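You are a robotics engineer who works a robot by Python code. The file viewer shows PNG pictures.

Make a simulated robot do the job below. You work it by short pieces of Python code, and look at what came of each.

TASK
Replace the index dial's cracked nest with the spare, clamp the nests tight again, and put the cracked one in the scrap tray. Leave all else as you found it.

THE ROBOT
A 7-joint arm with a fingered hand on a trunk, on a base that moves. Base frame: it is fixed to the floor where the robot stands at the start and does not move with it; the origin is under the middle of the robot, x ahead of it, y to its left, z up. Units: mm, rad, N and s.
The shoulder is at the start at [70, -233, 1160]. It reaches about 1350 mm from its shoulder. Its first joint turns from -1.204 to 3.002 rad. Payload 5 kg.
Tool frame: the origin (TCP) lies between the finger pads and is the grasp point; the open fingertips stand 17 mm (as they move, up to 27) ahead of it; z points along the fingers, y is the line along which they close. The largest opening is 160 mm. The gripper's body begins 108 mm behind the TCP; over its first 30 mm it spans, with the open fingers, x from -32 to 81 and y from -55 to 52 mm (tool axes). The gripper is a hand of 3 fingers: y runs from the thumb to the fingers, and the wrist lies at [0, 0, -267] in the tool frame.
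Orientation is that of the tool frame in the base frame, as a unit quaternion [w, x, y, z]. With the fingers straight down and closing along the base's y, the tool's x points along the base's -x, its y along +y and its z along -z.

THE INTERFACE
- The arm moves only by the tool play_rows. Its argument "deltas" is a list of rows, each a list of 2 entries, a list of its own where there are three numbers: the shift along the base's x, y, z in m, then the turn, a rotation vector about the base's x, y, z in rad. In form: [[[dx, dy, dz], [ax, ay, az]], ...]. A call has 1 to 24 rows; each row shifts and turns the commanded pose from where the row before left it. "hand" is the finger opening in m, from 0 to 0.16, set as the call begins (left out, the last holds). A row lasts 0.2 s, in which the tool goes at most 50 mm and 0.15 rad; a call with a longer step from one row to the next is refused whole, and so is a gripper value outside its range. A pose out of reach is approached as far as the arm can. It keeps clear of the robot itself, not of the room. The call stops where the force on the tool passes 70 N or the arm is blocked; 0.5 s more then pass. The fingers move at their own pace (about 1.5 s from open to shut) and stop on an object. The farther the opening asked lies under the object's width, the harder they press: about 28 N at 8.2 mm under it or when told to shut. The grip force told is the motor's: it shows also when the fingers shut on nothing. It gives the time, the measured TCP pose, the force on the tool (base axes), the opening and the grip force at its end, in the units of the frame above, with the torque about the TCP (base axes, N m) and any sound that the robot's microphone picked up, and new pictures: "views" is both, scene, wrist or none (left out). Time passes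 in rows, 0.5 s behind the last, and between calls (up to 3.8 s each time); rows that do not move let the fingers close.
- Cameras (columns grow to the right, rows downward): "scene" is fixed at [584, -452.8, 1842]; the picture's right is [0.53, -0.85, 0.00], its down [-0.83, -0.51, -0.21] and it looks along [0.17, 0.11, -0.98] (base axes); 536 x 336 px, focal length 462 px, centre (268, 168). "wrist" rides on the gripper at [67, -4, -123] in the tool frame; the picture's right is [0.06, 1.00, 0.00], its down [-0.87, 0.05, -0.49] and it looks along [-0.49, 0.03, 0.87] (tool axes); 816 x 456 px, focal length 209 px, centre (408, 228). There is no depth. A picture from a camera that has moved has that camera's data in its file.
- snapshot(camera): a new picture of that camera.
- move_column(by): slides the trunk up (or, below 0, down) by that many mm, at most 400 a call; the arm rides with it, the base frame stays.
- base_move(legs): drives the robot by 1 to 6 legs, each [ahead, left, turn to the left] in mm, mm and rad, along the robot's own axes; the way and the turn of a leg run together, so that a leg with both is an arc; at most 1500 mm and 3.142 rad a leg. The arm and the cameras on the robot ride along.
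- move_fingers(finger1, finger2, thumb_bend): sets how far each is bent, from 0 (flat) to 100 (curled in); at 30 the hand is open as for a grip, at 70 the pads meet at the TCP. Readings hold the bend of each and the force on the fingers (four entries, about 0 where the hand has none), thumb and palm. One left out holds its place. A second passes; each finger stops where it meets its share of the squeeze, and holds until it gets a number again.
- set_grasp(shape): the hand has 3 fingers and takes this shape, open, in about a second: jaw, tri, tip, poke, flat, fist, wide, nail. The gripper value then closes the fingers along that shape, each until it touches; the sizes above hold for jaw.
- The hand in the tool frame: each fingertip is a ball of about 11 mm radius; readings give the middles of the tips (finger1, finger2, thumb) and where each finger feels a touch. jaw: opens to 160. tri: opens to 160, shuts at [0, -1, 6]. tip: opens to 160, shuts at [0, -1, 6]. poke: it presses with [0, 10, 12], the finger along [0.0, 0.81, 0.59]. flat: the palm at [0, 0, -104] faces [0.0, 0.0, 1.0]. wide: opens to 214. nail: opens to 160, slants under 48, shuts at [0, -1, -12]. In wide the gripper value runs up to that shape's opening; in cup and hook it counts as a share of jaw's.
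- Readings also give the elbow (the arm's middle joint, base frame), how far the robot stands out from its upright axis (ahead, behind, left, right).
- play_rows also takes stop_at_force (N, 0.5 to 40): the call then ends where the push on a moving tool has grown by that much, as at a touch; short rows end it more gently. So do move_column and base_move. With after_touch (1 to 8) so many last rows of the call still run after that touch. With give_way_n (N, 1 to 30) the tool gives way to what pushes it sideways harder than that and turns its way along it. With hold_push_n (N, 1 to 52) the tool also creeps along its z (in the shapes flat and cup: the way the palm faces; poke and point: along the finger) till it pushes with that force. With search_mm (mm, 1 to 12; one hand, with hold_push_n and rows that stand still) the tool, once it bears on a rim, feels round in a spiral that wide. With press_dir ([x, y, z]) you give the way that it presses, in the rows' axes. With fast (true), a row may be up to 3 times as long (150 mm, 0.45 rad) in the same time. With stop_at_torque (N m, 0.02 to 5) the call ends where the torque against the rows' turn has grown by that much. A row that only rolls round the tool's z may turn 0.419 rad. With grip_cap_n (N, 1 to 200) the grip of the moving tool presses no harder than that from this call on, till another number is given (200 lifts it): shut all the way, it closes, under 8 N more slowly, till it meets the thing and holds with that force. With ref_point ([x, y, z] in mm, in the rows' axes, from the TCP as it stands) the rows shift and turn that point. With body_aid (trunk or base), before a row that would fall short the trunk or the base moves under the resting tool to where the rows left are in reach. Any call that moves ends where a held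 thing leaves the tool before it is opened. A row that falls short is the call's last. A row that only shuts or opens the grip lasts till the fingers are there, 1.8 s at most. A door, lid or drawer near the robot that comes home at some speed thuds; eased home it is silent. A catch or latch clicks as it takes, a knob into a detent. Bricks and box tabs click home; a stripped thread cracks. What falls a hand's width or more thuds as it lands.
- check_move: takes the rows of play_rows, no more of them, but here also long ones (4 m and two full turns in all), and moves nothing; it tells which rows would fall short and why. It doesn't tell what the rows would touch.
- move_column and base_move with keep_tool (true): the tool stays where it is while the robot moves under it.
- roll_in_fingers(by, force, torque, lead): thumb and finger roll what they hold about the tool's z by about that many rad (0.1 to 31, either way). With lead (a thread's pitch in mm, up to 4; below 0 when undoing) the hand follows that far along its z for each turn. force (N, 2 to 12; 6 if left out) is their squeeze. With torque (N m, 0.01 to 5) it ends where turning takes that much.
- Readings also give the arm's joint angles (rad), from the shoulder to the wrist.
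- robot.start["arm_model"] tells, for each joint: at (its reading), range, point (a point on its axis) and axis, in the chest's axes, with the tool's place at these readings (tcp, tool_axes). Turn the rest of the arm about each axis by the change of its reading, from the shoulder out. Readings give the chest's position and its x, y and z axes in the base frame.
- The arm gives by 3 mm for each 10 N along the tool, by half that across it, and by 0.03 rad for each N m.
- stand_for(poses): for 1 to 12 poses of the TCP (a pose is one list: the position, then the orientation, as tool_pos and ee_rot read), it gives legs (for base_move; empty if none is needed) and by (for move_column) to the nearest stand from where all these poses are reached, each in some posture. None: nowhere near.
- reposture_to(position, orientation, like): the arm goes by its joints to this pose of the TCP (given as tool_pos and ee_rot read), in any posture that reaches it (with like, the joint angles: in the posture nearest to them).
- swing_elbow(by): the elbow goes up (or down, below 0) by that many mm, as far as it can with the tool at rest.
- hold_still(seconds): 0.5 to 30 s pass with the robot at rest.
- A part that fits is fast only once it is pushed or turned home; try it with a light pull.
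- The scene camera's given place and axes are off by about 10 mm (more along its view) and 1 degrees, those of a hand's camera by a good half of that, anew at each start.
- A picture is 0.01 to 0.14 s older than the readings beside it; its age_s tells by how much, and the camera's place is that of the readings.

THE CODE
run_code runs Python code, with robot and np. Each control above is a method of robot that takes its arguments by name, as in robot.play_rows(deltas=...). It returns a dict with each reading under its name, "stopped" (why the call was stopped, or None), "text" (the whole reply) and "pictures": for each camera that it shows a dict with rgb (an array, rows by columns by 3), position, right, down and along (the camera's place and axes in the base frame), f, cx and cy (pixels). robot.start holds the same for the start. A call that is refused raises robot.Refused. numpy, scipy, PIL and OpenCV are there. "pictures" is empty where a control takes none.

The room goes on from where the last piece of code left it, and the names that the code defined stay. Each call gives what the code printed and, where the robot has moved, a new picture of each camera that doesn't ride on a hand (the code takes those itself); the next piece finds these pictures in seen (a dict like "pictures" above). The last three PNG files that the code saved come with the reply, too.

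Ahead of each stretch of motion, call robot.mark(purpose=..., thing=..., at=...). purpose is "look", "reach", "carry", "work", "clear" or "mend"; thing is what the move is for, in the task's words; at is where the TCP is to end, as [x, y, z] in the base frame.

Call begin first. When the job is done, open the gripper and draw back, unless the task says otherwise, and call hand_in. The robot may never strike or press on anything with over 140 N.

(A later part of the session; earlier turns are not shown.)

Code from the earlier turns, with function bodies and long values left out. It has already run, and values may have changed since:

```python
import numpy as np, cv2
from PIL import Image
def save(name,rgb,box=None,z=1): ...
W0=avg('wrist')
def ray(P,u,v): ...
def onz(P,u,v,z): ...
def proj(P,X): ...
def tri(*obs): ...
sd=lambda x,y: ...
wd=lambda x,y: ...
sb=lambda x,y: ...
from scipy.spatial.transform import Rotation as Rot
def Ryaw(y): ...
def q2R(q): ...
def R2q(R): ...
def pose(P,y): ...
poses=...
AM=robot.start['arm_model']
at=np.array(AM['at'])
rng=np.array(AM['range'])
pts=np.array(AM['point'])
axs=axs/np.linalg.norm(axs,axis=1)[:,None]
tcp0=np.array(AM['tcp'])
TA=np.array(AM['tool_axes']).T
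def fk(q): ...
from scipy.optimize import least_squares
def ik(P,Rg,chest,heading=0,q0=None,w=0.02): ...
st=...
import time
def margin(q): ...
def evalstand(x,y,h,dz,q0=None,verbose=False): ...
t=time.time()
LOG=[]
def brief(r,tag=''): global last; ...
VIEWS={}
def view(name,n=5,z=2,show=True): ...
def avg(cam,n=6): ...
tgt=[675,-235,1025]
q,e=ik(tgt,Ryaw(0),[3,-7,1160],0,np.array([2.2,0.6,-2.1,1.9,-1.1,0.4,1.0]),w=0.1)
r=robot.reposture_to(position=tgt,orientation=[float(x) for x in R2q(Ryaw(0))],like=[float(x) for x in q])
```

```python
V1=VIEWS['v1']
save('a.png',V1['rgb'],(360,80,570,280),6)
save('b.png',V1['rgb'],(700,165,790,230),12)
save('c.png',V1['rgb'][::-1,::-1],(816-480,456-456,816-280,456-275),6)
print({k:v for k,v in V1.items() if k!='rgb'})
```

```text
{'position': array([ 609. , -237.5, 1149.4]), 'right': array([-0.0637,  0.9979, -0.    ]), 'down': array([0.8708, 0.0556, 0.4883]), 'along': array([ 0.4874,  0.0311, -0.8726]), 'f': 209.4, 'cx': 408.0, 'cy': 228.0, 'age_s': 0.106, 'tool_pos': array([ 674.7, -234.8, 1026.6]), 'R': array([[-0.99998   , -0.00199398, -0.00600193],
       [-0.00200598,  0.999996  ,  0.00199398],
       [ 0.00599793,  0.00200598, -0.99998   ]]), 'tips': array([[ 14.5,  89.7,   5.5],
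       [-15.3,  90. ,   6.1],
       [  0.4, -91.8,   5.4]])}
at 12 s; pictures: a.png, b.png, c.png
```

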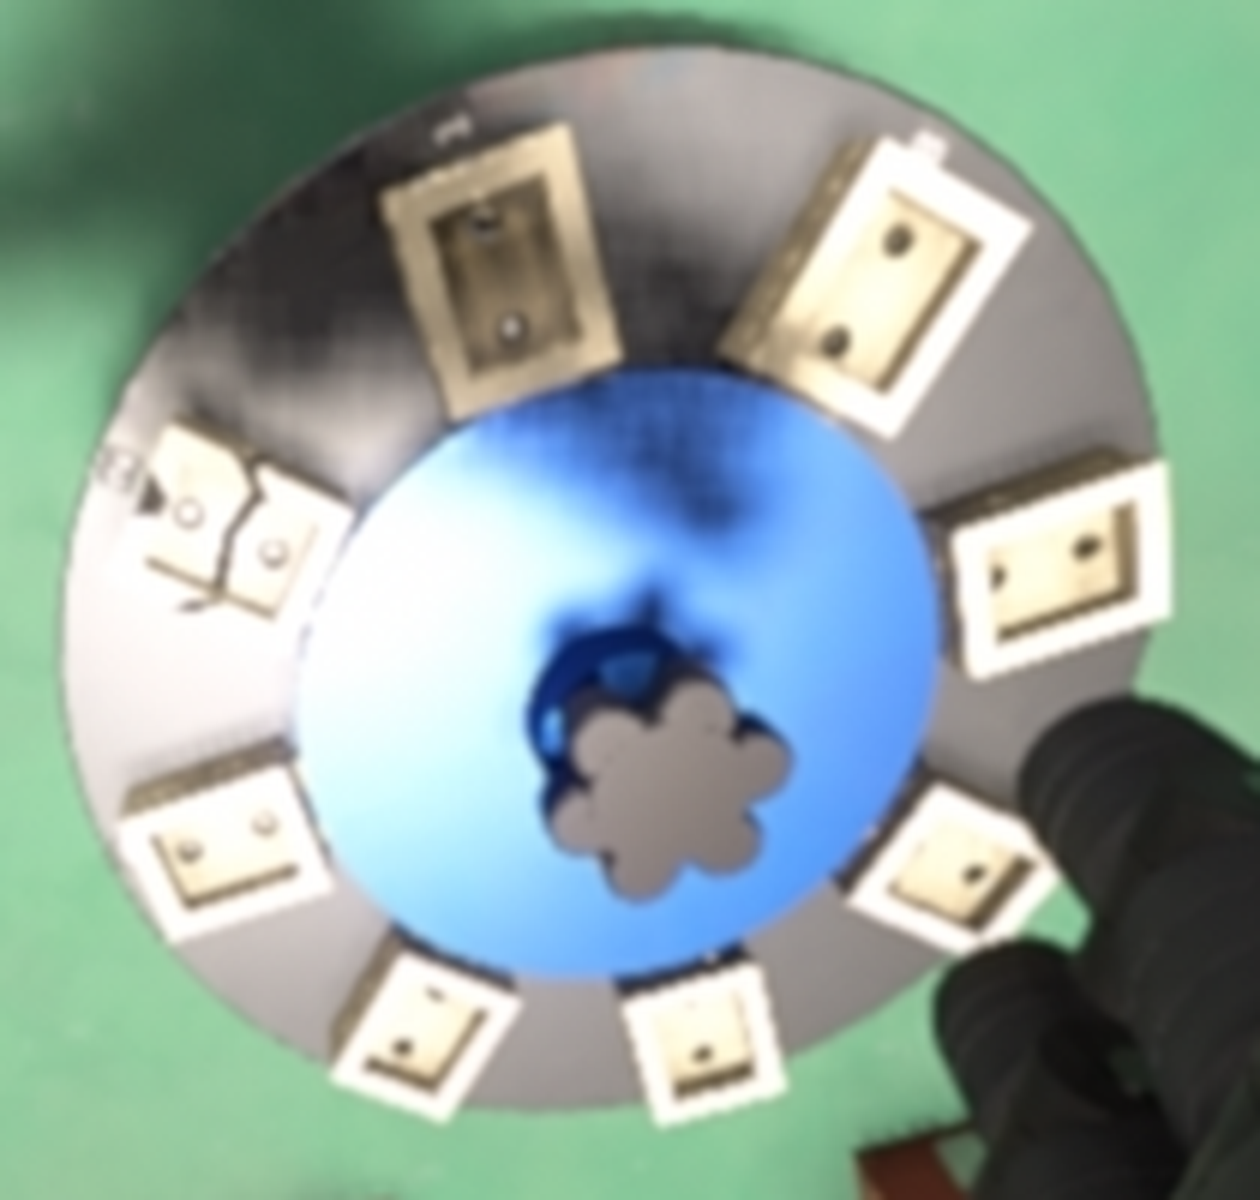

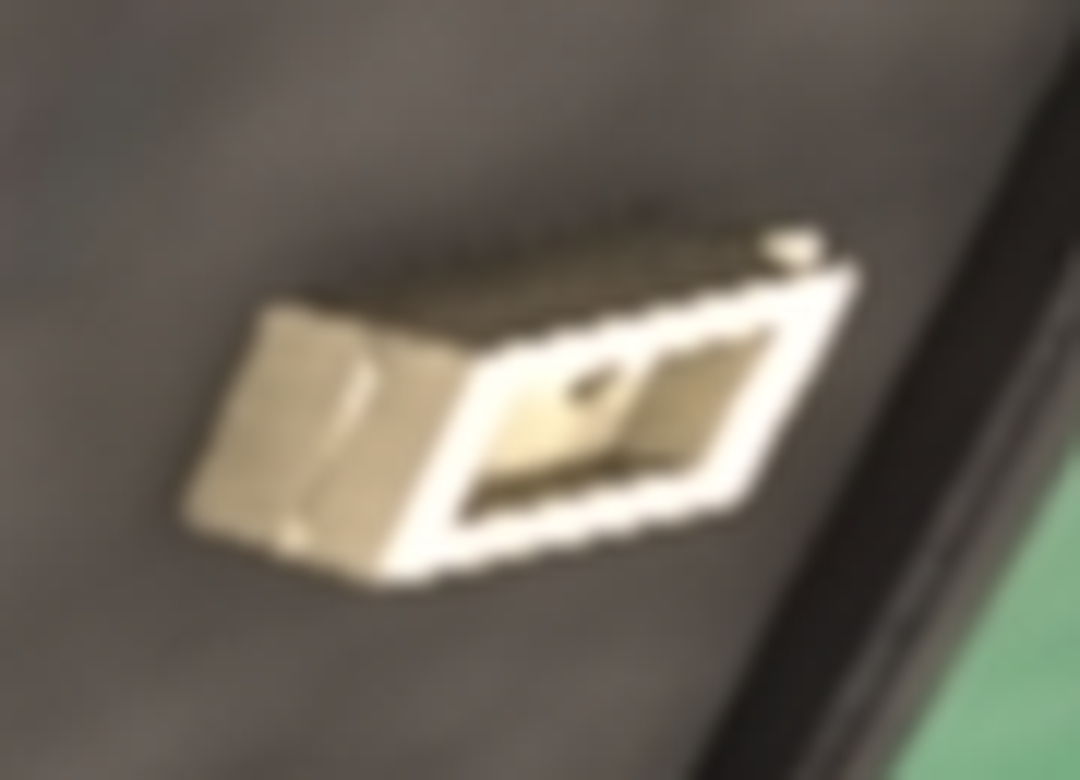

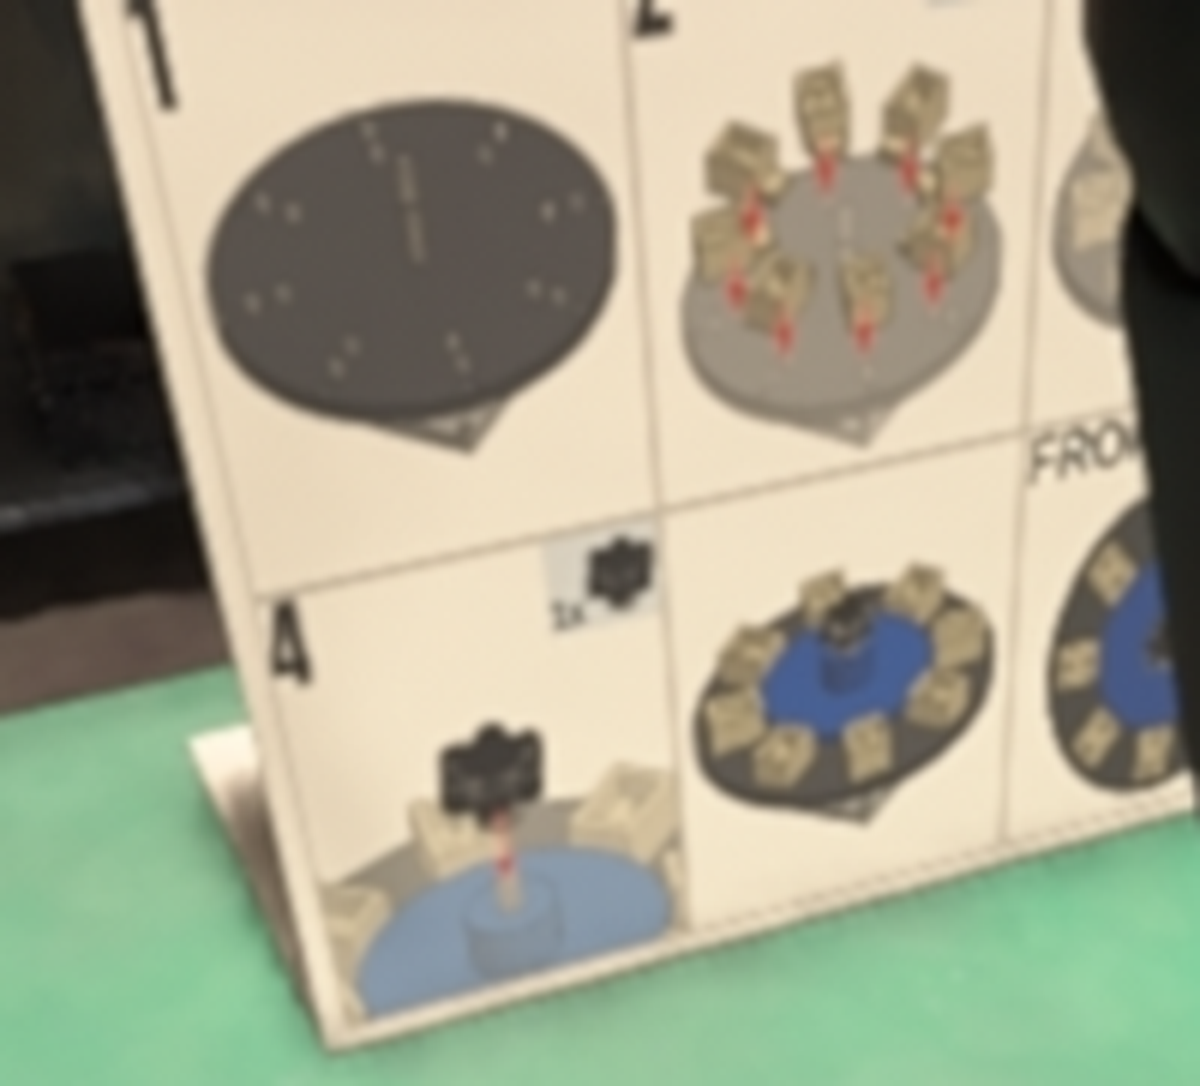

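```python
va=lambda x,y:(V1,360+x/6,80+y/6)
print('knob',tri(sd(525,455),wd(860,670),va(670,790)),tri(wd(860,670),va(670,790)))
print('nest S',tri(wd(795,335),va(505,272)))
print('nest W',tri(wd(1055,498),va(1065,570)))
print('nest E',tri(wd(325,670),va(230,852)))
lob=[(603,737),(697,712),(762,762),(725,843),(640,872),(580,823)]
L=np.array([onz(*va(*x),926) for x in lob]);c=L.mean(0);print(c,np.linalg.norm(L-c,axis=1),np.degrees(np.arctan2(*(L-c)[:,1::-1].T))%60)
```

```text
knob (array([ 712.1, -163.3,  921.2]), array([8.8, 0.9, 8.8])) (array([ 713.7, -153.4,  917. ]), array([2.5, 2.5]))
nest S (array([ 625. , -195.7,  880.4]), array([4.1, 4.1]))
nest W (array([674.5, -65.8, 878.8]), array([3.7, 3.7]))
nest E (array([ 753.8, -243. ,  879.9]), array([3., 3.]))
[ 707.80539868 -156.84618232  926.        ] [18.31891089 17.09391161 18.45571909 17.09562953 17.83547859 17.635145  ] [53.78631444 53.27473804 54.48476181 53.63563401 54.0200073  55.43238127]
at 12 s; pictures: none, as the robot has not moved
```

```python
CMD={'p':np.array([675.,-235,1025]),'y':0.0}
def path_rows(way,vmax=40.,wmax=0.14,ease=True,nmin=2):
    # way: list of (pos,yaw); corners rounded; returns rows
    P=[np.r_[CMD['p'],CMD['y']]]+[np.r_[np.array(p,float),y] for p,y in way]
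    P=np.array(P)
    seg=np.maximum(np.linalg.norm(np.diff(P[:,:3],axis=0),axis=1)/vmax,np.abs(np.diff(P[:,3]))/wmax)
    seg=np.maximum(seg,1e-6)
    s=np.r_[0,np.cumsum(seg)];T=s[-1]
    n=max(nmin,int(np.ceil(T+(1.0 if ease else 0))))
    wts=np.ones(n)
    if ease and n>=3: wts[0]=wts[-1]=0.5
    u=np.r_[0,np.cumsum(wts)]/wts.sum()*T
    Q=np.stack([np.interp(u,s,P[:,k]) for k in range(4)],1)
    D=np.diff(Q,axis=0)
    return [[[float(x) for x in d[:3]/1000],[0.,0.,float(d[3])]] for d in D],P[-1]
def go(way,tag='',vmax=40.,wmax=0.14,ease=True,nmin=2,tail=0,**kw):
    rows,end=path_rows(way,vmax,wmax,ease,nmin)
    rows+= [[[0,0,0],[0,0,0]]]*tail
    assert len(rows)<=24,len(rows)
    r=robot.play_rows(deltas=rows,**kw)
    CMD['p']=end[:3].copy();CMD['y']=float(end[3])
    brief(r,tag)
    if r['stopped']: print('STOPPED:',r['text'])
    return r
robot.mark(purpose='reach',thing='star knob of the index dial',at=[712,-157,958])
r=go([([712,-157,958],np.radians(-66))],'over knob',hand=0.085)
view('v2')
```

```text
over knob t 14.8 pos [712.3, -155.4, 959.3] yaw -1.155 zax [-0.006 -0.001 -1.   ] F [0.0, 0.0, 0.0] T [0.01, 0.02, 0.0] w 84.1 gf 0.1 stop None
   tips [[14.9, 53.0, 6.3], [-14.5, 53.5, 6.0], [0.3, -53.8, 5.9]] ff [0.1, 0.0, 0.1, 0.1, 0.0, 0.1] q [2.196, 0.562, -2.101, 1.948, -1.223, 0.422, 2.475] {"joints allow a turn about the tool's z of": [0.524, -5.585]}
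at 15 s; pictures: scene, v2.png
```

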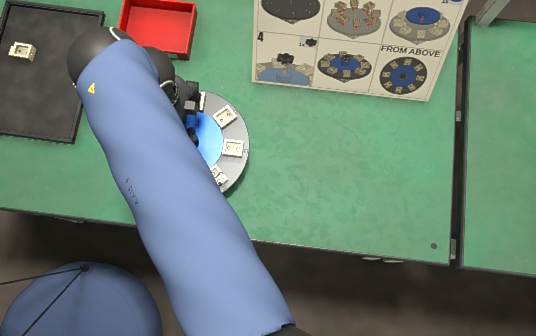

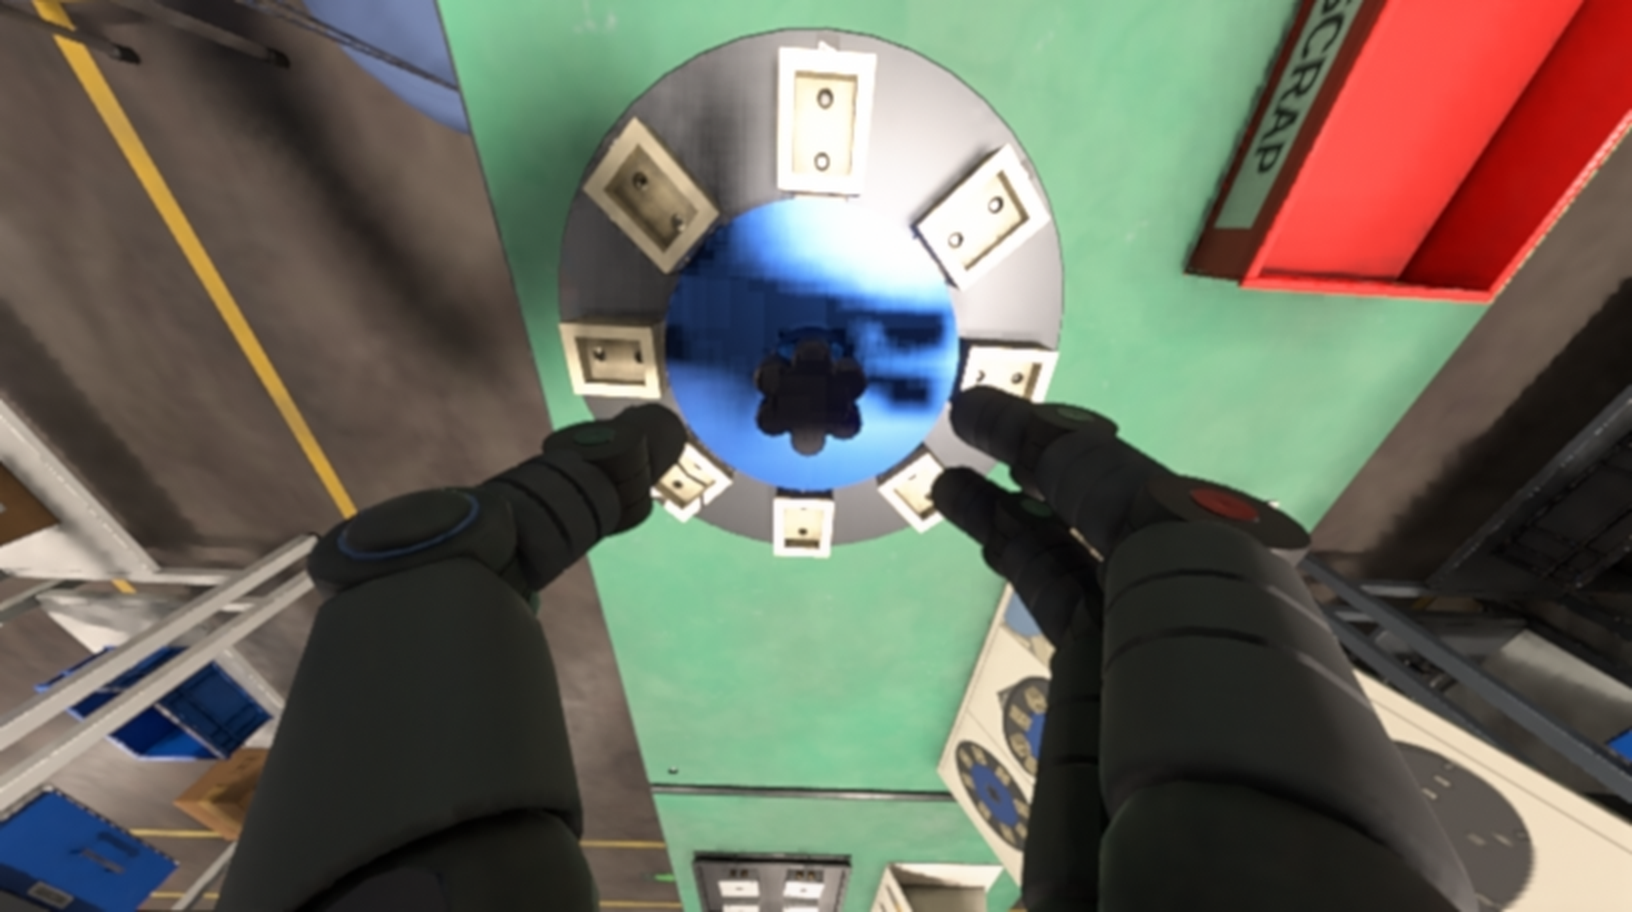

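```python
V2=VIEWS['v2']
def grid(name,rgb,box,z,gamma=1.0,pts=None,lines=None):
    a=np.clip(np.asarray(rgb,float),0,255)/255
    a=(a**gamma*255).astype(np.uint8)
    im=Image.fromarray(a).crop(box); im=np.array(im.resize((im.width*z,im.height*z),Image.BICUBIC))
    if pts is not None:
        for u,v in pts: cv2.circle(im,(int(round((u-box[0])*z)),int(round((v-box[1])*z))),2,(255,0,0),-1)
    if lines is not None:
        for l in lines:
            l=np.round((np.asarray(l)-box[:2])*z*16).astype(np.int32)
            cv2.polylines(im,[l],False,(255,0,0),1,cv2.LINE_AA,4)
    Image.fromarray(im).save(name)
grid('a.png',V2['rgb'],(270,5,540,290),5)
grid('b.png',V2['rgb'],(360,150,450,240),12,0.45)
```

```text
at 15 s; pictures: a.png, b.png
```

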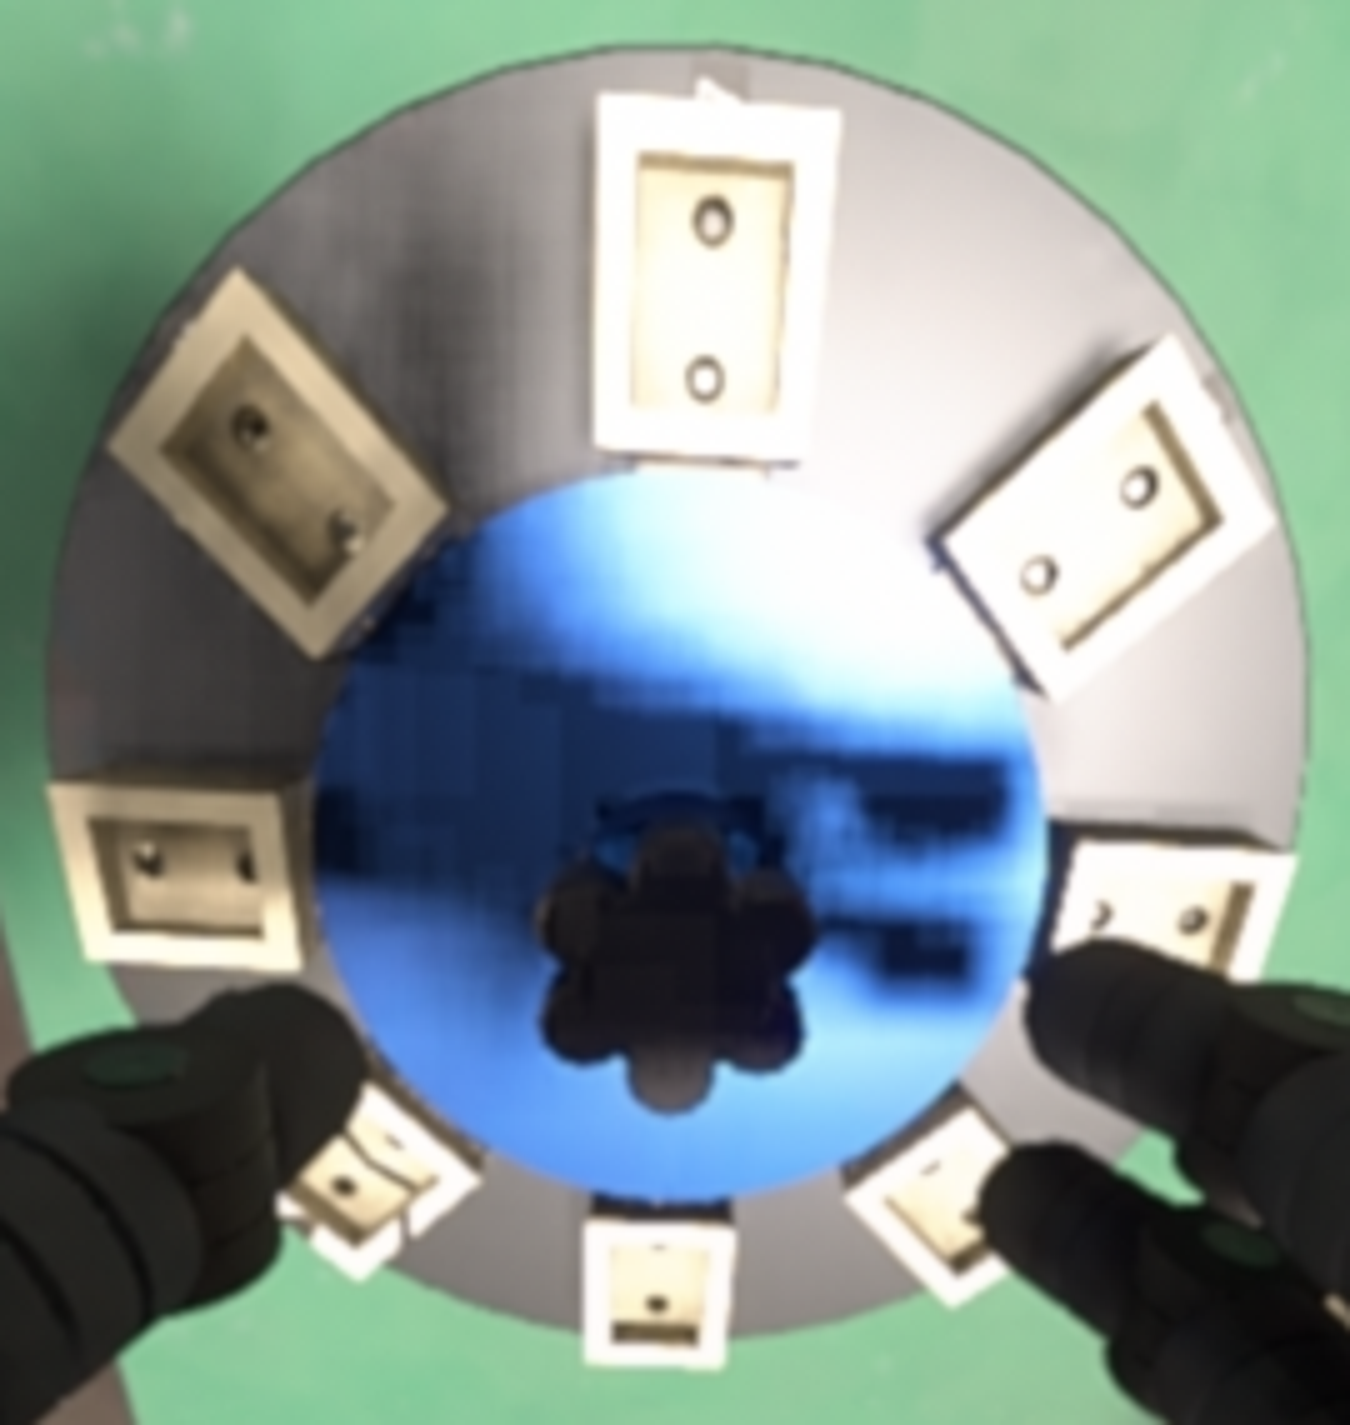

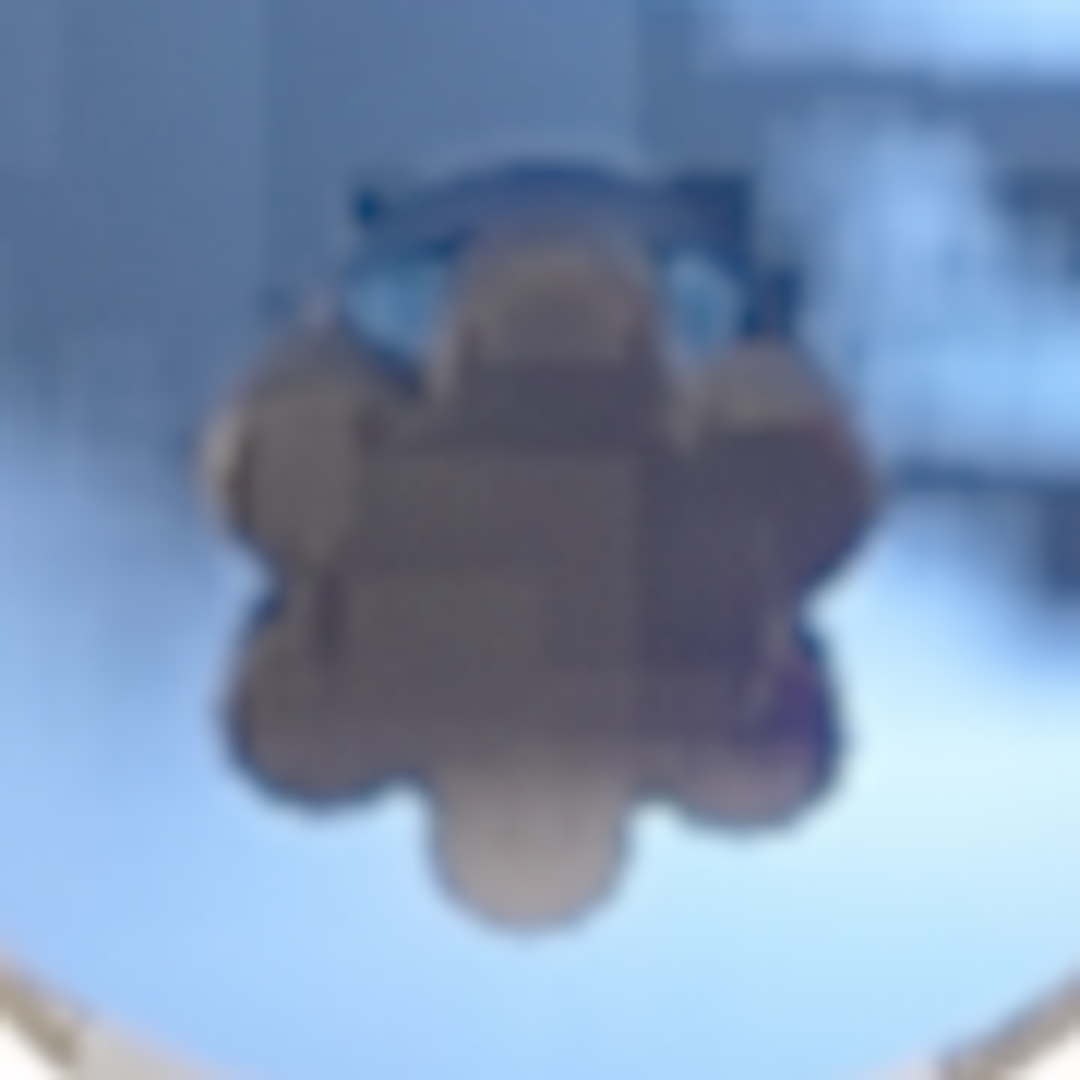

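```python
W0['tool_pos']=np.array(robot.start['tool_pos']);W0['R']=q2R(robot.start['ee_rot']);VIEWS['w0']=W0
def mount(P):
    C=np.stack([P['right'],P['down'],P['along']],1)
    return P['R'].T@(P['position']-P['tool_pos']),P['R'].T@C
for k,P in VIEWS.items(): m=mount(P);print(k,m[0].round(2),m[1].T.round(4).tolist())
MT=np.mean([mount(P)[0] for P in VIEWS.values()],0); MR=Rot.from_matrix([mount(P)[1] for P in VIEWS.values()]).mean().as_matrix()
def cam(P,c,dp=None):
    R=P['R'];t=P['tool_pos']
    if dp is not None: R=Rot.from_rotvec(dp[3:]).as_matrix()@R;t=t+dp[:3]
    C=R@Rot.from_rotvec(c[3:6]).as_matrix()@MR
    return dict(position=t+R@(MT+c[:3]),right=C[:,0],down=C[:,1],along=C[:,2],f=209.4*(1+(c[6] if len(c)>6 else 0)),cx=408.,cy=228.,rgb=P['rgb'])
def px(l,o,z): return np.array(l,float)/z+np.array(o)
OBS={'v2':{'c':px([(597,93),(843,110),(810,462),(594,448),(237,265),(450,510),(314,662),(106,443),(47,785),(281,792),(303,971),(86,960),(1171,333),(1279,520),(1056,703),(940,540),(1297,855),(1075,843),(586,1219),(737,1226),(725,1368),(585,1363),(970,1107),(845,1193),(953,1308),(480,1181),(358,1282)],(270,5),5),
 'h':px([(713,221),(704,379),(250,427),(1139,486),(1038,574),(1194,919),(656,1303),(148,860),(344,1186)],(270,5),5)},
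 'v1':{'c':px([(380,194),(569,121),(624,360),(451,421),(886,138),(1033,224),(891,440),(948,525),(1168,460),(1172,614),(972,681),(936,783),(847,903),(965,953),(622,997),(757,958),(788,1089),(660,1128),(405,950),(523,995),(443,1124),(331,1077),(117,822),(290,764),(335,888),(174,944)],(360,80),6),
 'h':px([(485,221),(512,327),(898,240),(836,344),(1087,547),(703,1053),(403,1047),(190,851),(265,823),(189,513),(274,555)],(360,80),6)},
 'w0':{'c':px([(695,416),(742,297),(902,253),(852,377),(925,384),(1113,261),(1168,303),(992,428),(943,563),(985,485),(1165,437),(1110,529),(238,725),(255,655),(412,616),(385,690),(283,815),(398,733),(461,762),(345,839),(498,843),(530,765),(655,735),(615,815)],(620,170),6)}}
# dial params: cx,cy,th,ztop,rin,rout,hw,zh,rh1,rh2
def dialpts(g):
    C=[];H=[]
    for k in range(8):
        a=g[2]+k*np.pi/4;e=np.array([np.cos(a),np.sin(a)]);n=np.array([-e[1],e[0]])
        for r in g[4:6]:
            for s in(-1,1): C.append(np.r_[g[:2]+r*e+s*g[6]*n,g[3]])
        for r in g[8:10]: H.append(np.r_[g[:2]+r*e,g[7]])
    return {'c':np.array(C),'h':np.array(H)}
g=np.array([713,-154,np.radians(-111),880,75,118,16,868,86,106]);c=np.zeros(7)
def bundle(g,c,keys,verbose=True):
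    dps={k:np.zeros(6) for k in keys}
    for it in range(3):
        M=dialpts(g);A={}
        for k in keys:
            for t,uv in OBS[k].items():
                pr=proj(cam(VIEWS[k],c,dps[k]),M[t]);A[k,t]=np.linalg.norm(uv[:,None]-pr[None],axis=2).argmin(1)
        def f(x):
            g=x[:10];c=x[10:17];M=dialpts(g);res=[]
            for i,k in enumerate(keys):
                dp=x[17+6*i:23+6*i]
                for t,uv in OBS[k].items(): res.append(((proj(cam(VIEWS[k],c,dp),M[t][A[k,t]])-uv)/0.5).ravel())
                res.append(dp/np.array([.5,.5,.5,.002,.002,.002]))
            res.append(c/np.array([4,4,4,.008,.008,.008,.003]))
            return np.concatenate(res)
        s=least_squares(f,np.r_[g,c,np.concatenate([dps[k] for k in keys])],loss='soft_l1',x_scale='jac')
        g=s.x[:10];c=s.x[10:17];dps={k:s.x[17+6*i:23+6*i] for i,k in enumerate(keys)}
    sd_=np.sqrt(np.diag(np.linalg.inv(s.jac.T@s.jac)))
    if verbose:
        print('g',g.round(2),np.degrees(g[2]),'\n sd',sd_[:10].round(2));print('c',c.round(4),'\n sd',sd_[10:17].round(4));print('rms',np.sqrt(np.mean(s.fun**2))*.5,'max',np.abs(s.fun).max()*.5)
        for k in keys: print(k,dps[k].round(4))
    return g,c,dps
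G,CAL,DPS=bundle(g,c,['v1','v2','w0'])
C1=cam(V1,CAL,DPS['v1']);C2=cam(V2,CAL,DPS['v2']);C0=cam(W0,CAL,DPS['w0'])
print('knob',tri((C1,360+670/6,80+790/6),(C2,360+535/12,150+590/12),(C0,620+860/6,170+670/6)))
for t in V2['tips']: print(proj(C2,V2['tool_pos']+V2['R']@t)*2)
```

```text
v1 [  66.44   -2.32 -122.41] [[0.0617, 0.998, 0.0024], [-0.868, 0.0548, -0.4934], [-0.4927, 0.0284, 0.8697]]
v2 [  65.75   -4.17 -122.2 ] [[0.0605, 0.9981, 0.0003], [-0.8701, 0.053, -0.49], [-0.4893, 0.0294, 0.8718]]
w0 [  66.59   -3.35 -122.94] [[0.062, 0.9981, 0.0005], [-0.8677, 0.0542, -0.4941], [-0.4932, 0.0302, 0.8694]]
g [ 708.95 -156.2    -1.92  883.42   74.81  117.37   17.24  873.2    86.13
  106.42] -110.19143847093724 
 sd [0.86 0.86 0.   4.11 0.24 0.36 0.1  4.15 0.36 0.4 ]
c [-1.7868e+00 -3.3888e+00 -3.0000e-03 -7.3000e-03  7.0000e-03 -1.2800e-02
  7.0000e-04] 
 sd [1.1509e+00 1.0557e+00 4.0000e+00 1.9000e-03 2.5000e-03 2.8000e-03
 2.8000e-03]
rms 0.4862915855943851 max 3.3211206470308525
v1 [ 0.0997 -0.0288  0.0691 -0.     -0.0007  0.0005]
v2 [-0.0447  0.0009 -0.1468  0.0017  0.0004 -0.001 ]
w0 [-0.0536  0.028   0.0731  0.0003 -0.0003  0.0009]
knob (array([ 707.7, -155.4,  921. ]), array([1. , 0.3, 1. ]))
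[981.88184359 408.27630931]
[962.19574169 483.38749393]
[659.97971218 428.1999753 ]
at 15 s; pictures: none, as the robot has not moved
```

```python
s=robot.snapshot(camera='wrist');print(s['text'],s['taken'],{k:v for k,v in s['pictures']['wrist'].items() if k!='rgb'})
print({k:v for k,v in V2.items() if k!='rgb'})
def ballout(C,X,r,n=60):
    d=X-C['position'];D=np.linalg.norm(d);d/=D
    a=np.cross(d,[0.3,0.2,0.1]);a/=np.linalg.norm(a);b=np.cross(d,a)
    t=np.linspace(0,2*np.pi,n)[:,None];sn=r/D;cs=np.sqrt(1-sn*sn)
    return proj(C,C['position']+d*cs+sn*(a*np.cos(t)+b*np.sin(t)))
for nm,V,C,box in(('a.png',V2,C2,(280,180,540,280)),('b.png',V1,C1,(220,180,600,280))):
    grid(nm,V['rgb'],box,5 if V is V2 else 4,0.5,lines=[ballout(C,V['tool_pos']+V['R']@t,11) for t in V['tips']])
```

```text
taken  {'position': array([ 682.6,  -96.8, 1081.6]), 'right': array([ 0.8886,  0.4586, -0.0058]), 'down': array([ 0.4027, -0.7739,  0.4887]), 'along': array([ 0.2197, -0.4367, -0.8725]), 'f': 209.4, 'cx': 408.0, 'cy': 228.0, 'age_s': 0.1}
{'position': array([ 682.6,  -96.8, 1081.6]), 'right': array([ 0.8886,  0.4586, -0.0058]), 'down': array([ 0.4027, -0.7739,  0.4887]), 'along': array([ 0.2197, -0.4367, -0.8725]), 'f': 209.4, 'cx': 408.0, 'cy': 228.0, 'age_s': 0.1, 'tool_pos': array([ 712.3, -155.4,  959.3]), 'R': array([[-0.40397934,  0.91475137, -0.00553396],
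       [ 0.91476737,  0.40397934, -0.00116757],
       [ 0.00116757, -0.00553396, -0.99998401]]), 'tips': array([[ 14.9,  53. ,   6.3],
       [-14.5,  53.5,   6. ],
       [  0.3, -53.8,   5.9]])}
at 15 s; pictures: a.png, b.png
```

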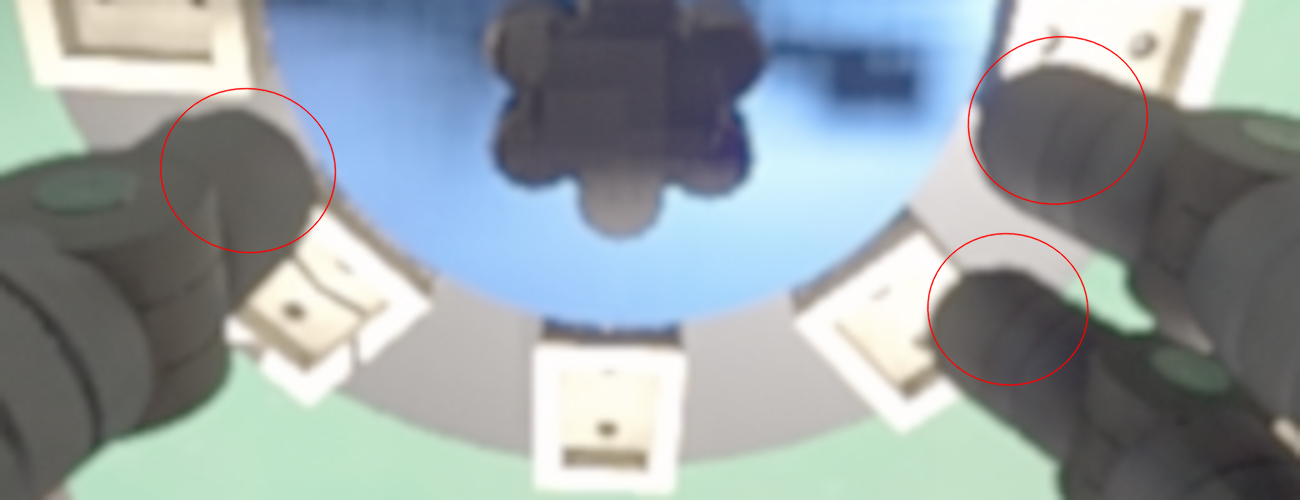

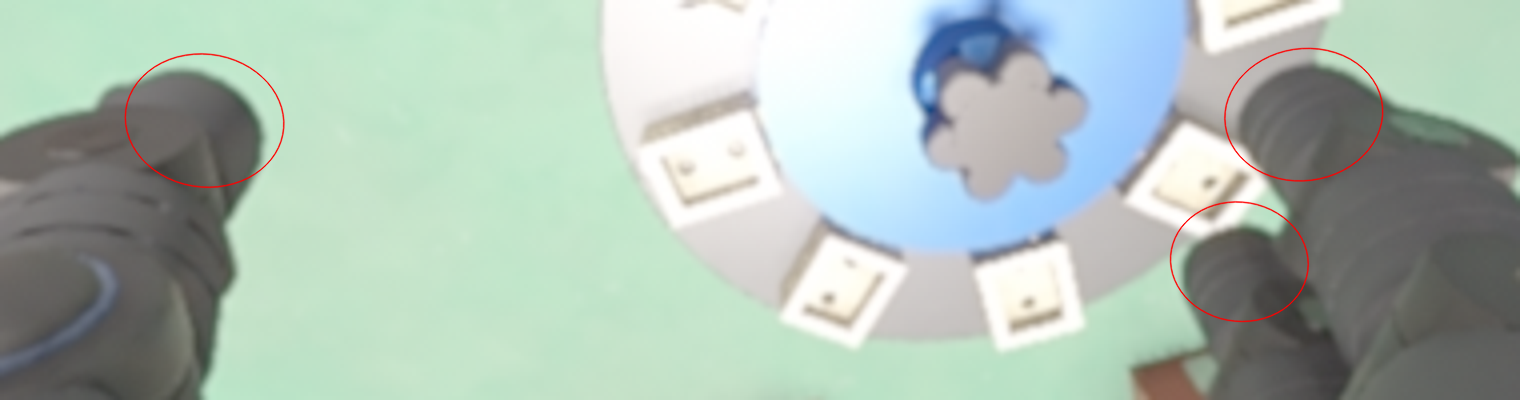

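```python
MT,MR=mount(W0); MR=Rot.from_matrix(MR).as_matrix(); MT=np.array([66.6,-3.5,-122.95])
def derive(P):
    C=Rot.from_matrix(np.stack([P['right'],P['down'],P['along']],1)).as_matrix()
    P['read_pos']=P.get('read_pos',P['tool_pos'])
    P['R']=C@MR.T;P['tool_pos']=P['position']-P['R']@MT
    return P
for k,P in VIEWS.items():
    derive(P);print(k,P['tool_pos'].round(2),P['read_pos'],P['R'][:,2].round(4),np.arctan2(-P['R'][1,0],-P['R'][0,0]).round(4))
TIPS={'v2':{2:px([(230,109),(270,118),(300,148),(315,190)],(280,180),5),0:px([(1065,67),(1020,76),(990,100),(979,130),(990,175)],(280,180),5),1:px([(1005,268),(965,276),(940,298),(931,325)],(280,180),5)},
'v1':{2:px([(180,71),(220,79),(250,103),(262,135)],(220,180),4),0:px([(1310,66),(1275,74),(1250,95),(1240,120)],(220,180),4),1:px([(1245,227),(1212,235),(1190,255),(1185,275)],(220,180),4)}}
def bundle(g,c,keys,verbose=True,tipw=0.7):
    dps={k:np.zeros(6) for k in keys}
    for it in range(2):
        M=dialpts(g);A={}
        for k in keys:
            for t,uv in OBS[k].items():
                pr=proj(cam(VIEWS[k],c,dps[k]),M[t]);A[k,t]=np.linalg.norm(uv[:,None]-pr[None],axis=2).argmin(1)
        def f(x):
            g=x[:10];c=x[10:17];M=dialpts(g);res=[]
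            for i,k in enumerate(keys):
                dp=x[17+6*i:23+6*i]
                for t,uv in OBS[k].items(): res.append(((proj(cam(VIEWS[k],c,dp),M[t][A[k,t]])-uv)/0.5).ravel())
                res.append(dp/np.array([.4,.4,.4,.0015,.0015,.0015]))
            for k in TIPS:
                V=VIEWS[k];C=cam(V,c)
                for j,uv in TIPS[k].items():
                    X=V['tool_pos']+V['R']@V['tips'][j]
                    res.append(np.array([np.linalg.norm(np.cross(X-C['position'],ray(C,*p)[1]))-x[-1] for p in uv])/tipw)
            res.append(c/np.array([4,4,4,.008,.008,.008,.001]))
            return np.concatenate(res)
        s=least_squares(f,np.r_[g,c,np.concatenate([dps[k] for k in keys]),10.],loss='soft_l1',x_scale='jac')
        g=s.x[:10];c=s.x[10:17];dps={k:s.x[17+6*i:23+6*i] for i,k in enumerate(keys)}
    sd_=np.sqrt(np.diag(np.linalg.inv(s.jac.T@s.jac)))
    if verbose:
        np.set_printoptions(suppress=True,linewidth=200)
        print('g',g.round(2),np.degrees(g[2]),'\n sd',sd_[:10].round(2));print('c',c.round(4),'\n sd',sd_[10:17].round(4));print('rms',np.sqrt(np.mean(s.fun**2))*.5,'max',np.abs(s.fun).max()*.5,'tip r',s.x[-1])
        for k in keys: print(k,dps[k].round(4))
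    return g,c,dps
G,CAL,DPS=bundle(G,CAL,['v1','v2','w0'])
C1=cam(V1,CAL,DPS['v1']);C2=cam(V2,CAL,DPS['v2']);C0=cam(W0,CAL,DPS['w0'])
print('knob',tri((C1,360+670/6,80+790/6),(C2,360+535/12,150+590/12),(C0,620+860/6,170+670/6)))
```

```text
v1 [ 674.78 -233.87 1026.01] [ 674.7 -234.8 1026.6] [-6.6e-03  1.0e-04 -1.0e+00] 0.0017
v2 [ 711.7  -155.98  958.25] [ 712.3 -155.4  959.3] [-0.0075  0.003  -1.    ] -1.1564
w0 [ 562.31 -779.45 1063.39] [ 562.3 -779.6 1063.4] [-0.004  0.002 -1.   ] 0.0
g [ 708.11 -155.43   -1.92  878.36   74.74  117.3    17.23  868.16   86.07  106.35] -110.16294175266508 
 sd [0.47 0.44 0.   1.44 0.2  0.28 0.1  1.52 0.31 0.33]
c [-1.2145 -2.5627  4.863  -0.0053  0.0078 -0.0133  0.0001] 
 sd [0.488  0.3876 1.3657 0.0015 0.002  0.0017 0.001 ]
rms 0.4761005228992029 max 3.379332010561484 tip r 10.017231121468317
v1 [ 0.1313 -0.1601 -0.0045 -0.0001 -0.0005 -0.    ]
v2 [-0.1325  0.1329 -0.0308  0.0006 -0.     -0.0003]
w0 [0.0011 0.0225 0.0353 0.0003 0.     0.0001]
knob (array([ 706.9, -154.6,  916. ]), array([0.9, 0.3, 1. ]))
at 15 s; pictures: none, as the robot has not moved
```

```python
def fitcirc(obs,r0,z0,cen=None):
    def f(x):
        c=G[:2] if cen is None else x[2:4]
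        return np.concatenate([[np.linalg.norm(onz(C,*p,x[1])[:2]-c)-x[0] for p in uv] for C,uv in obs])
    s=least_squares(f,[r0,z0]+([] if cen is None else list(cen)));return s.x.round(2),np.abs(s.fun).max().round(2)
o1=lambda l:(C1,px(l,(360,80),6));o2=lambda l:(C2,px(l,(270,5),5));o0=lambda l:(C0,px(l,(620,170),6))
print('dial',fitcirc([o1([(680,45),(62,640),(570,1110),(1150,400),(940,122)]),o2([(690,45),(47,700),(1308,680),(300,175),(1080,190),(500,1315),(830,1325)]),o0([(900,165),(500,300),(200,525),(1080,230)])],128,850,G[:2]))
print('blue',fitcirc([o1([(680,368),(298,690),(940,620),(580,980),(370,500)]),o2([(560,483),(313,850),(1048,840),(690,1200),(370,1040),(960,1085)]),o0([(940,440),(480,738)])],72,860,G[:2]))
def circ(C,c,r,z,n=80):
    t=np.linspace(0,2*np.pi,n);return proj(C,np.stack([c[0]+r*np.cos(t),c[1]+r*np.sin(t),z+0*t],1))
def star(C,c,z,a0=54,rl=17.8,rr=7):
    return [circ(C,(c[0]+rl*np.cos(np.radians(a0+60*k)),c[1]+rl*np.sin(np.radians(a0+60*k))),rr,z,20) for k in range(6)]
c=G[:2]
for nm,C,box,z in(('a.png',C0,(700,245,790,305),14),('b.png',C1,(435,170,505,240),14)):
    grid(nm,C['rgb'],box,z,0.5,lines=[circ(C,c,18,862),circ(C,c,18,888)]+star(C,c,916))
grid('c.png',C0['rgb'],(700,245,790,305),14,0.45)
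```

```text
dial (array([ 129.73,  855.51,  708.18, -155.4 ]), np.float64(3.08))
blue (array([  74.03,  869.77,  708.36, -155.43]), np.float64(1.65))
at 15 s; pictures: a.png, b.png, c.png
```

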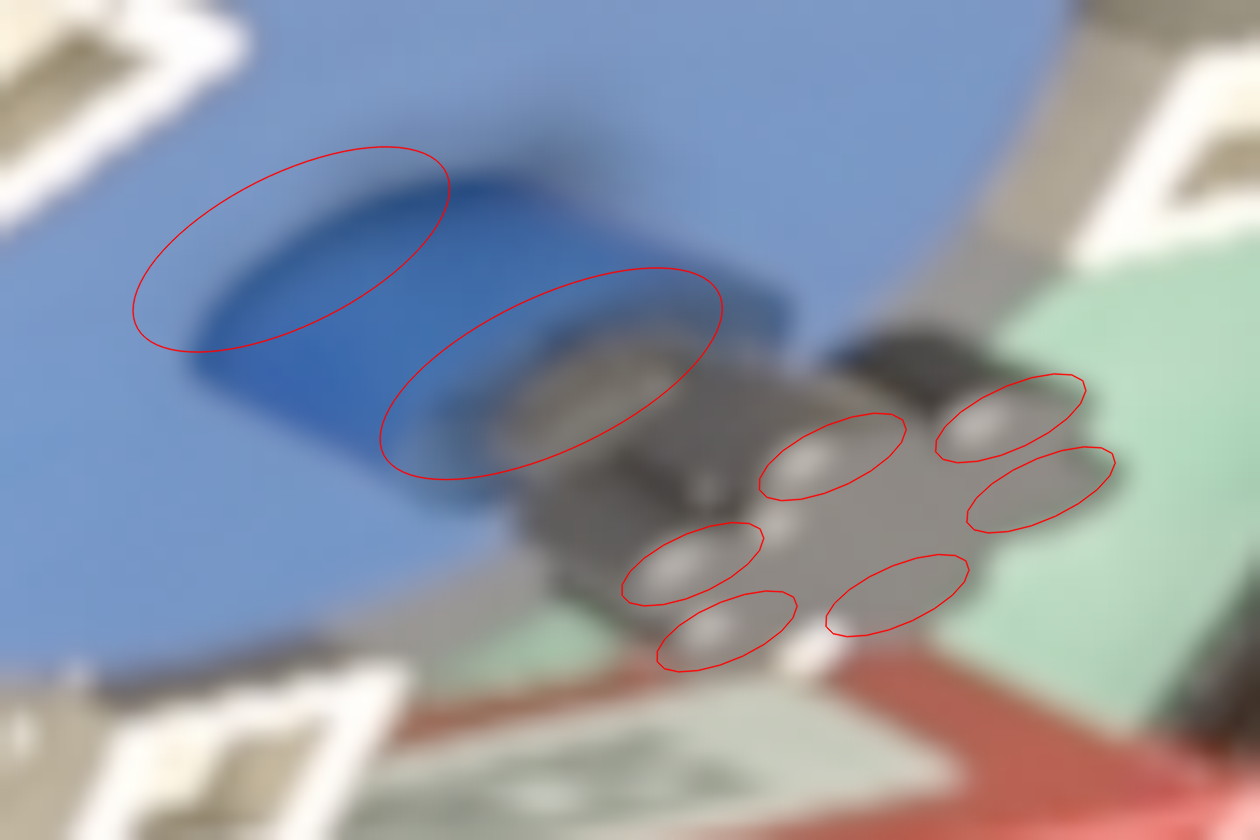

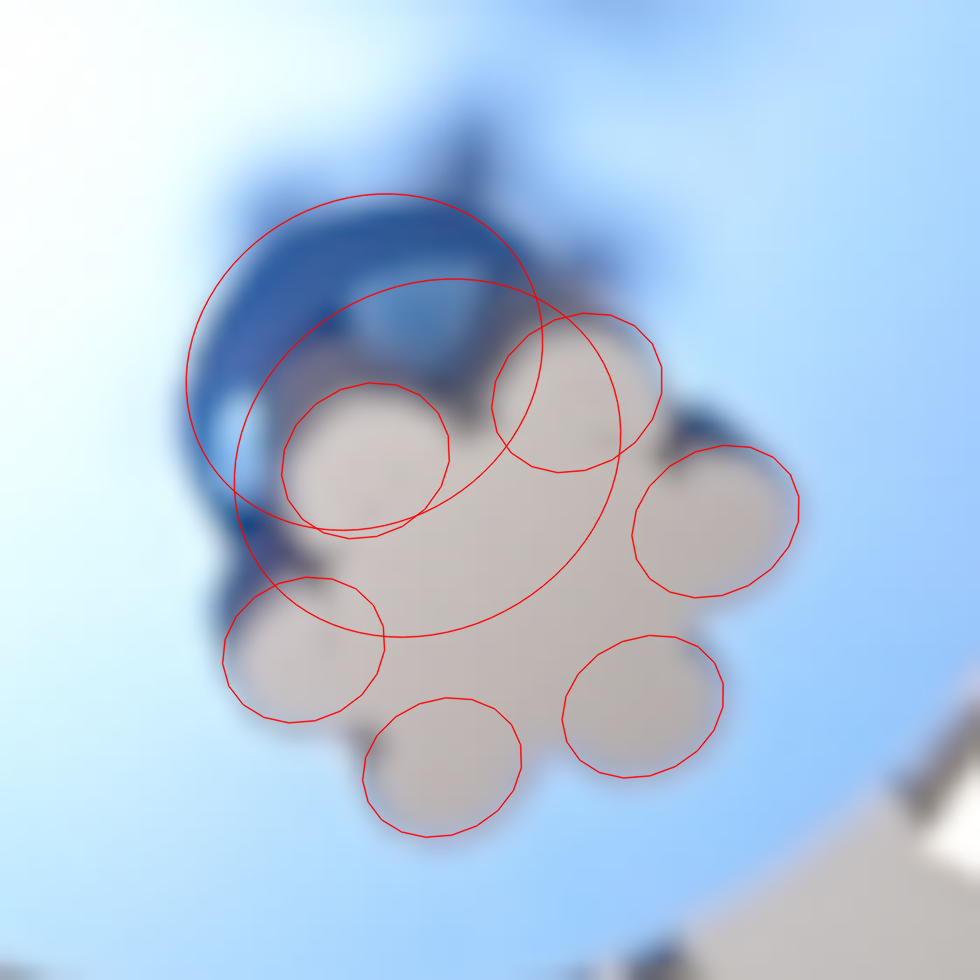

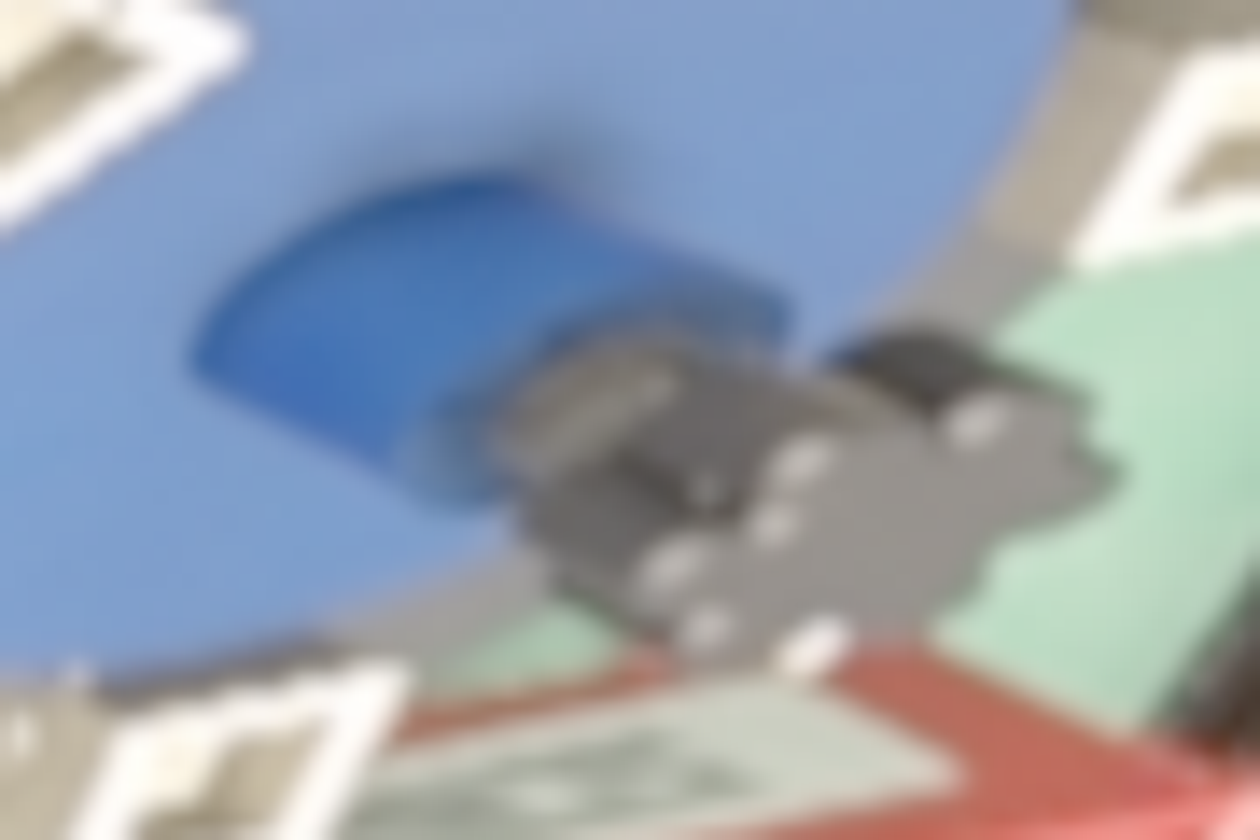

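```python
Z=[[0,0,0],[0,0,0]]
robot.mark(purpose='reach',thing='star knob of the index dial',at=[708,-156,916])
r=go([([708,-156.2,916],np.radians(-66))],'down',vmax=18,hand=0.066)
view('v3')
print(derive(VIEWS['v3'])['tool_pos'])
r=robot.play_rows(deltas=[Z],hand=0.0);brief(r,'grip');print(r['text'])
view('v4');print(derive(VIEWS['v4'])['tool_pos'])
```

```text
down t 16.7 pos [708.5, -154.4, 916.0] yaw -1.155 zax [-0.006  0.002 -1.   ] F [0.8, 0.3, -0.7] T [-0.02, -0.03, -0.02] w 65.2 gf 0.1 stop None
   tips [[15.4, 42.6, 6.9], [-14.4, 43.0, 7.0], [-0.4, -45.2, 4.7]] ff [0.1, 0.0, 0.0, 0.0, 0.0, 0.0] q [2.149, 0.562, -2.121, 1.967, -1.187, 0.361, 2.494] {"joints allow a turn about the tool's z of": [0.524, -5.585]}
[ 707.15471839 -154.99103949  915.54283837]
grip t 18.4 pos [708.7, -154.6, 915.5] yaw -1.152 zax [-0.005  0.003 -1.   ] F [2.8, 2.0, 0.2] T [0.04, -0.04, 0.04] w 37.8 gf 27.7 stop None
   tips [[14.8, 29.2, 5.7], [-15.5, 29.2, 6.2], [0.4, -28.5, 3.2]] ff [13.3, 13.0, 0.0, 0.1, 22.7, 0.0] q [2.149, 0.564, -2.121, 1.969, -1.187, 0.36, 2.492] {'mean force': [0.53, 0.31, -0.06], 'touch': [[13.2, 21.2, 5.5], [-12.1, 22.1, 6.3], [2.0, -20.6, 3.8]], "joints allow a turn about the tool's z of": [0.524, -5.585]}
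t: 18.4
tool_pos: [708.7, -154.6, 915.5]
ee_rot: [-0.003, 0.545, 0.839, 0.0]
ft_force: [2.8, 2.0, 0.2]
mean force: [0.53, 0.31, -0.06]
ft_torque: [0.04, -0.04, 0.04]
width: 37.8
grip_force: 27.7
shape: jaw
bend: [61.0, 61.0, 61.0]
finger forces: [13.3, 13.0, 0.0, 0.1, 22.7, 0.0]
fingertips: [[14.8, 29.2, 5.7], [-15.5, 29.2, 6.2], [0.4, -28.5, 3.2]]
touch: [[13.2, 21.2, 5.5], [-12.1, 22.1, 6.3], [2.0, -20.6, 3.8]]
joint angles: [2.149, 0.564, -2.121, 1.969, -1.187, 0.36, 2.492]
elbow: [493.7, -507.5, 1409.1]
joints allow a turn about the tool's z of: [0.524, -5.585]
trunk travel left (down, up): [-550.0, 390.0]
robot x, y, heading: [-0.3, 3.5, 0.003]
stands out: [790.0, 280.0, 280.0, 605.0]
chest position: [5.0, -4.0, 1157.7]
chest axes: [[1.0, 0.0001, -0.0049], [-0.0001, 1.0, 0.0034], [0.0049, -0.0034, 1.0]]
[ 707.33484425 -155.1774015   915.03168925]
at 18 s; pictures: scene, v3.png, v4.png
```

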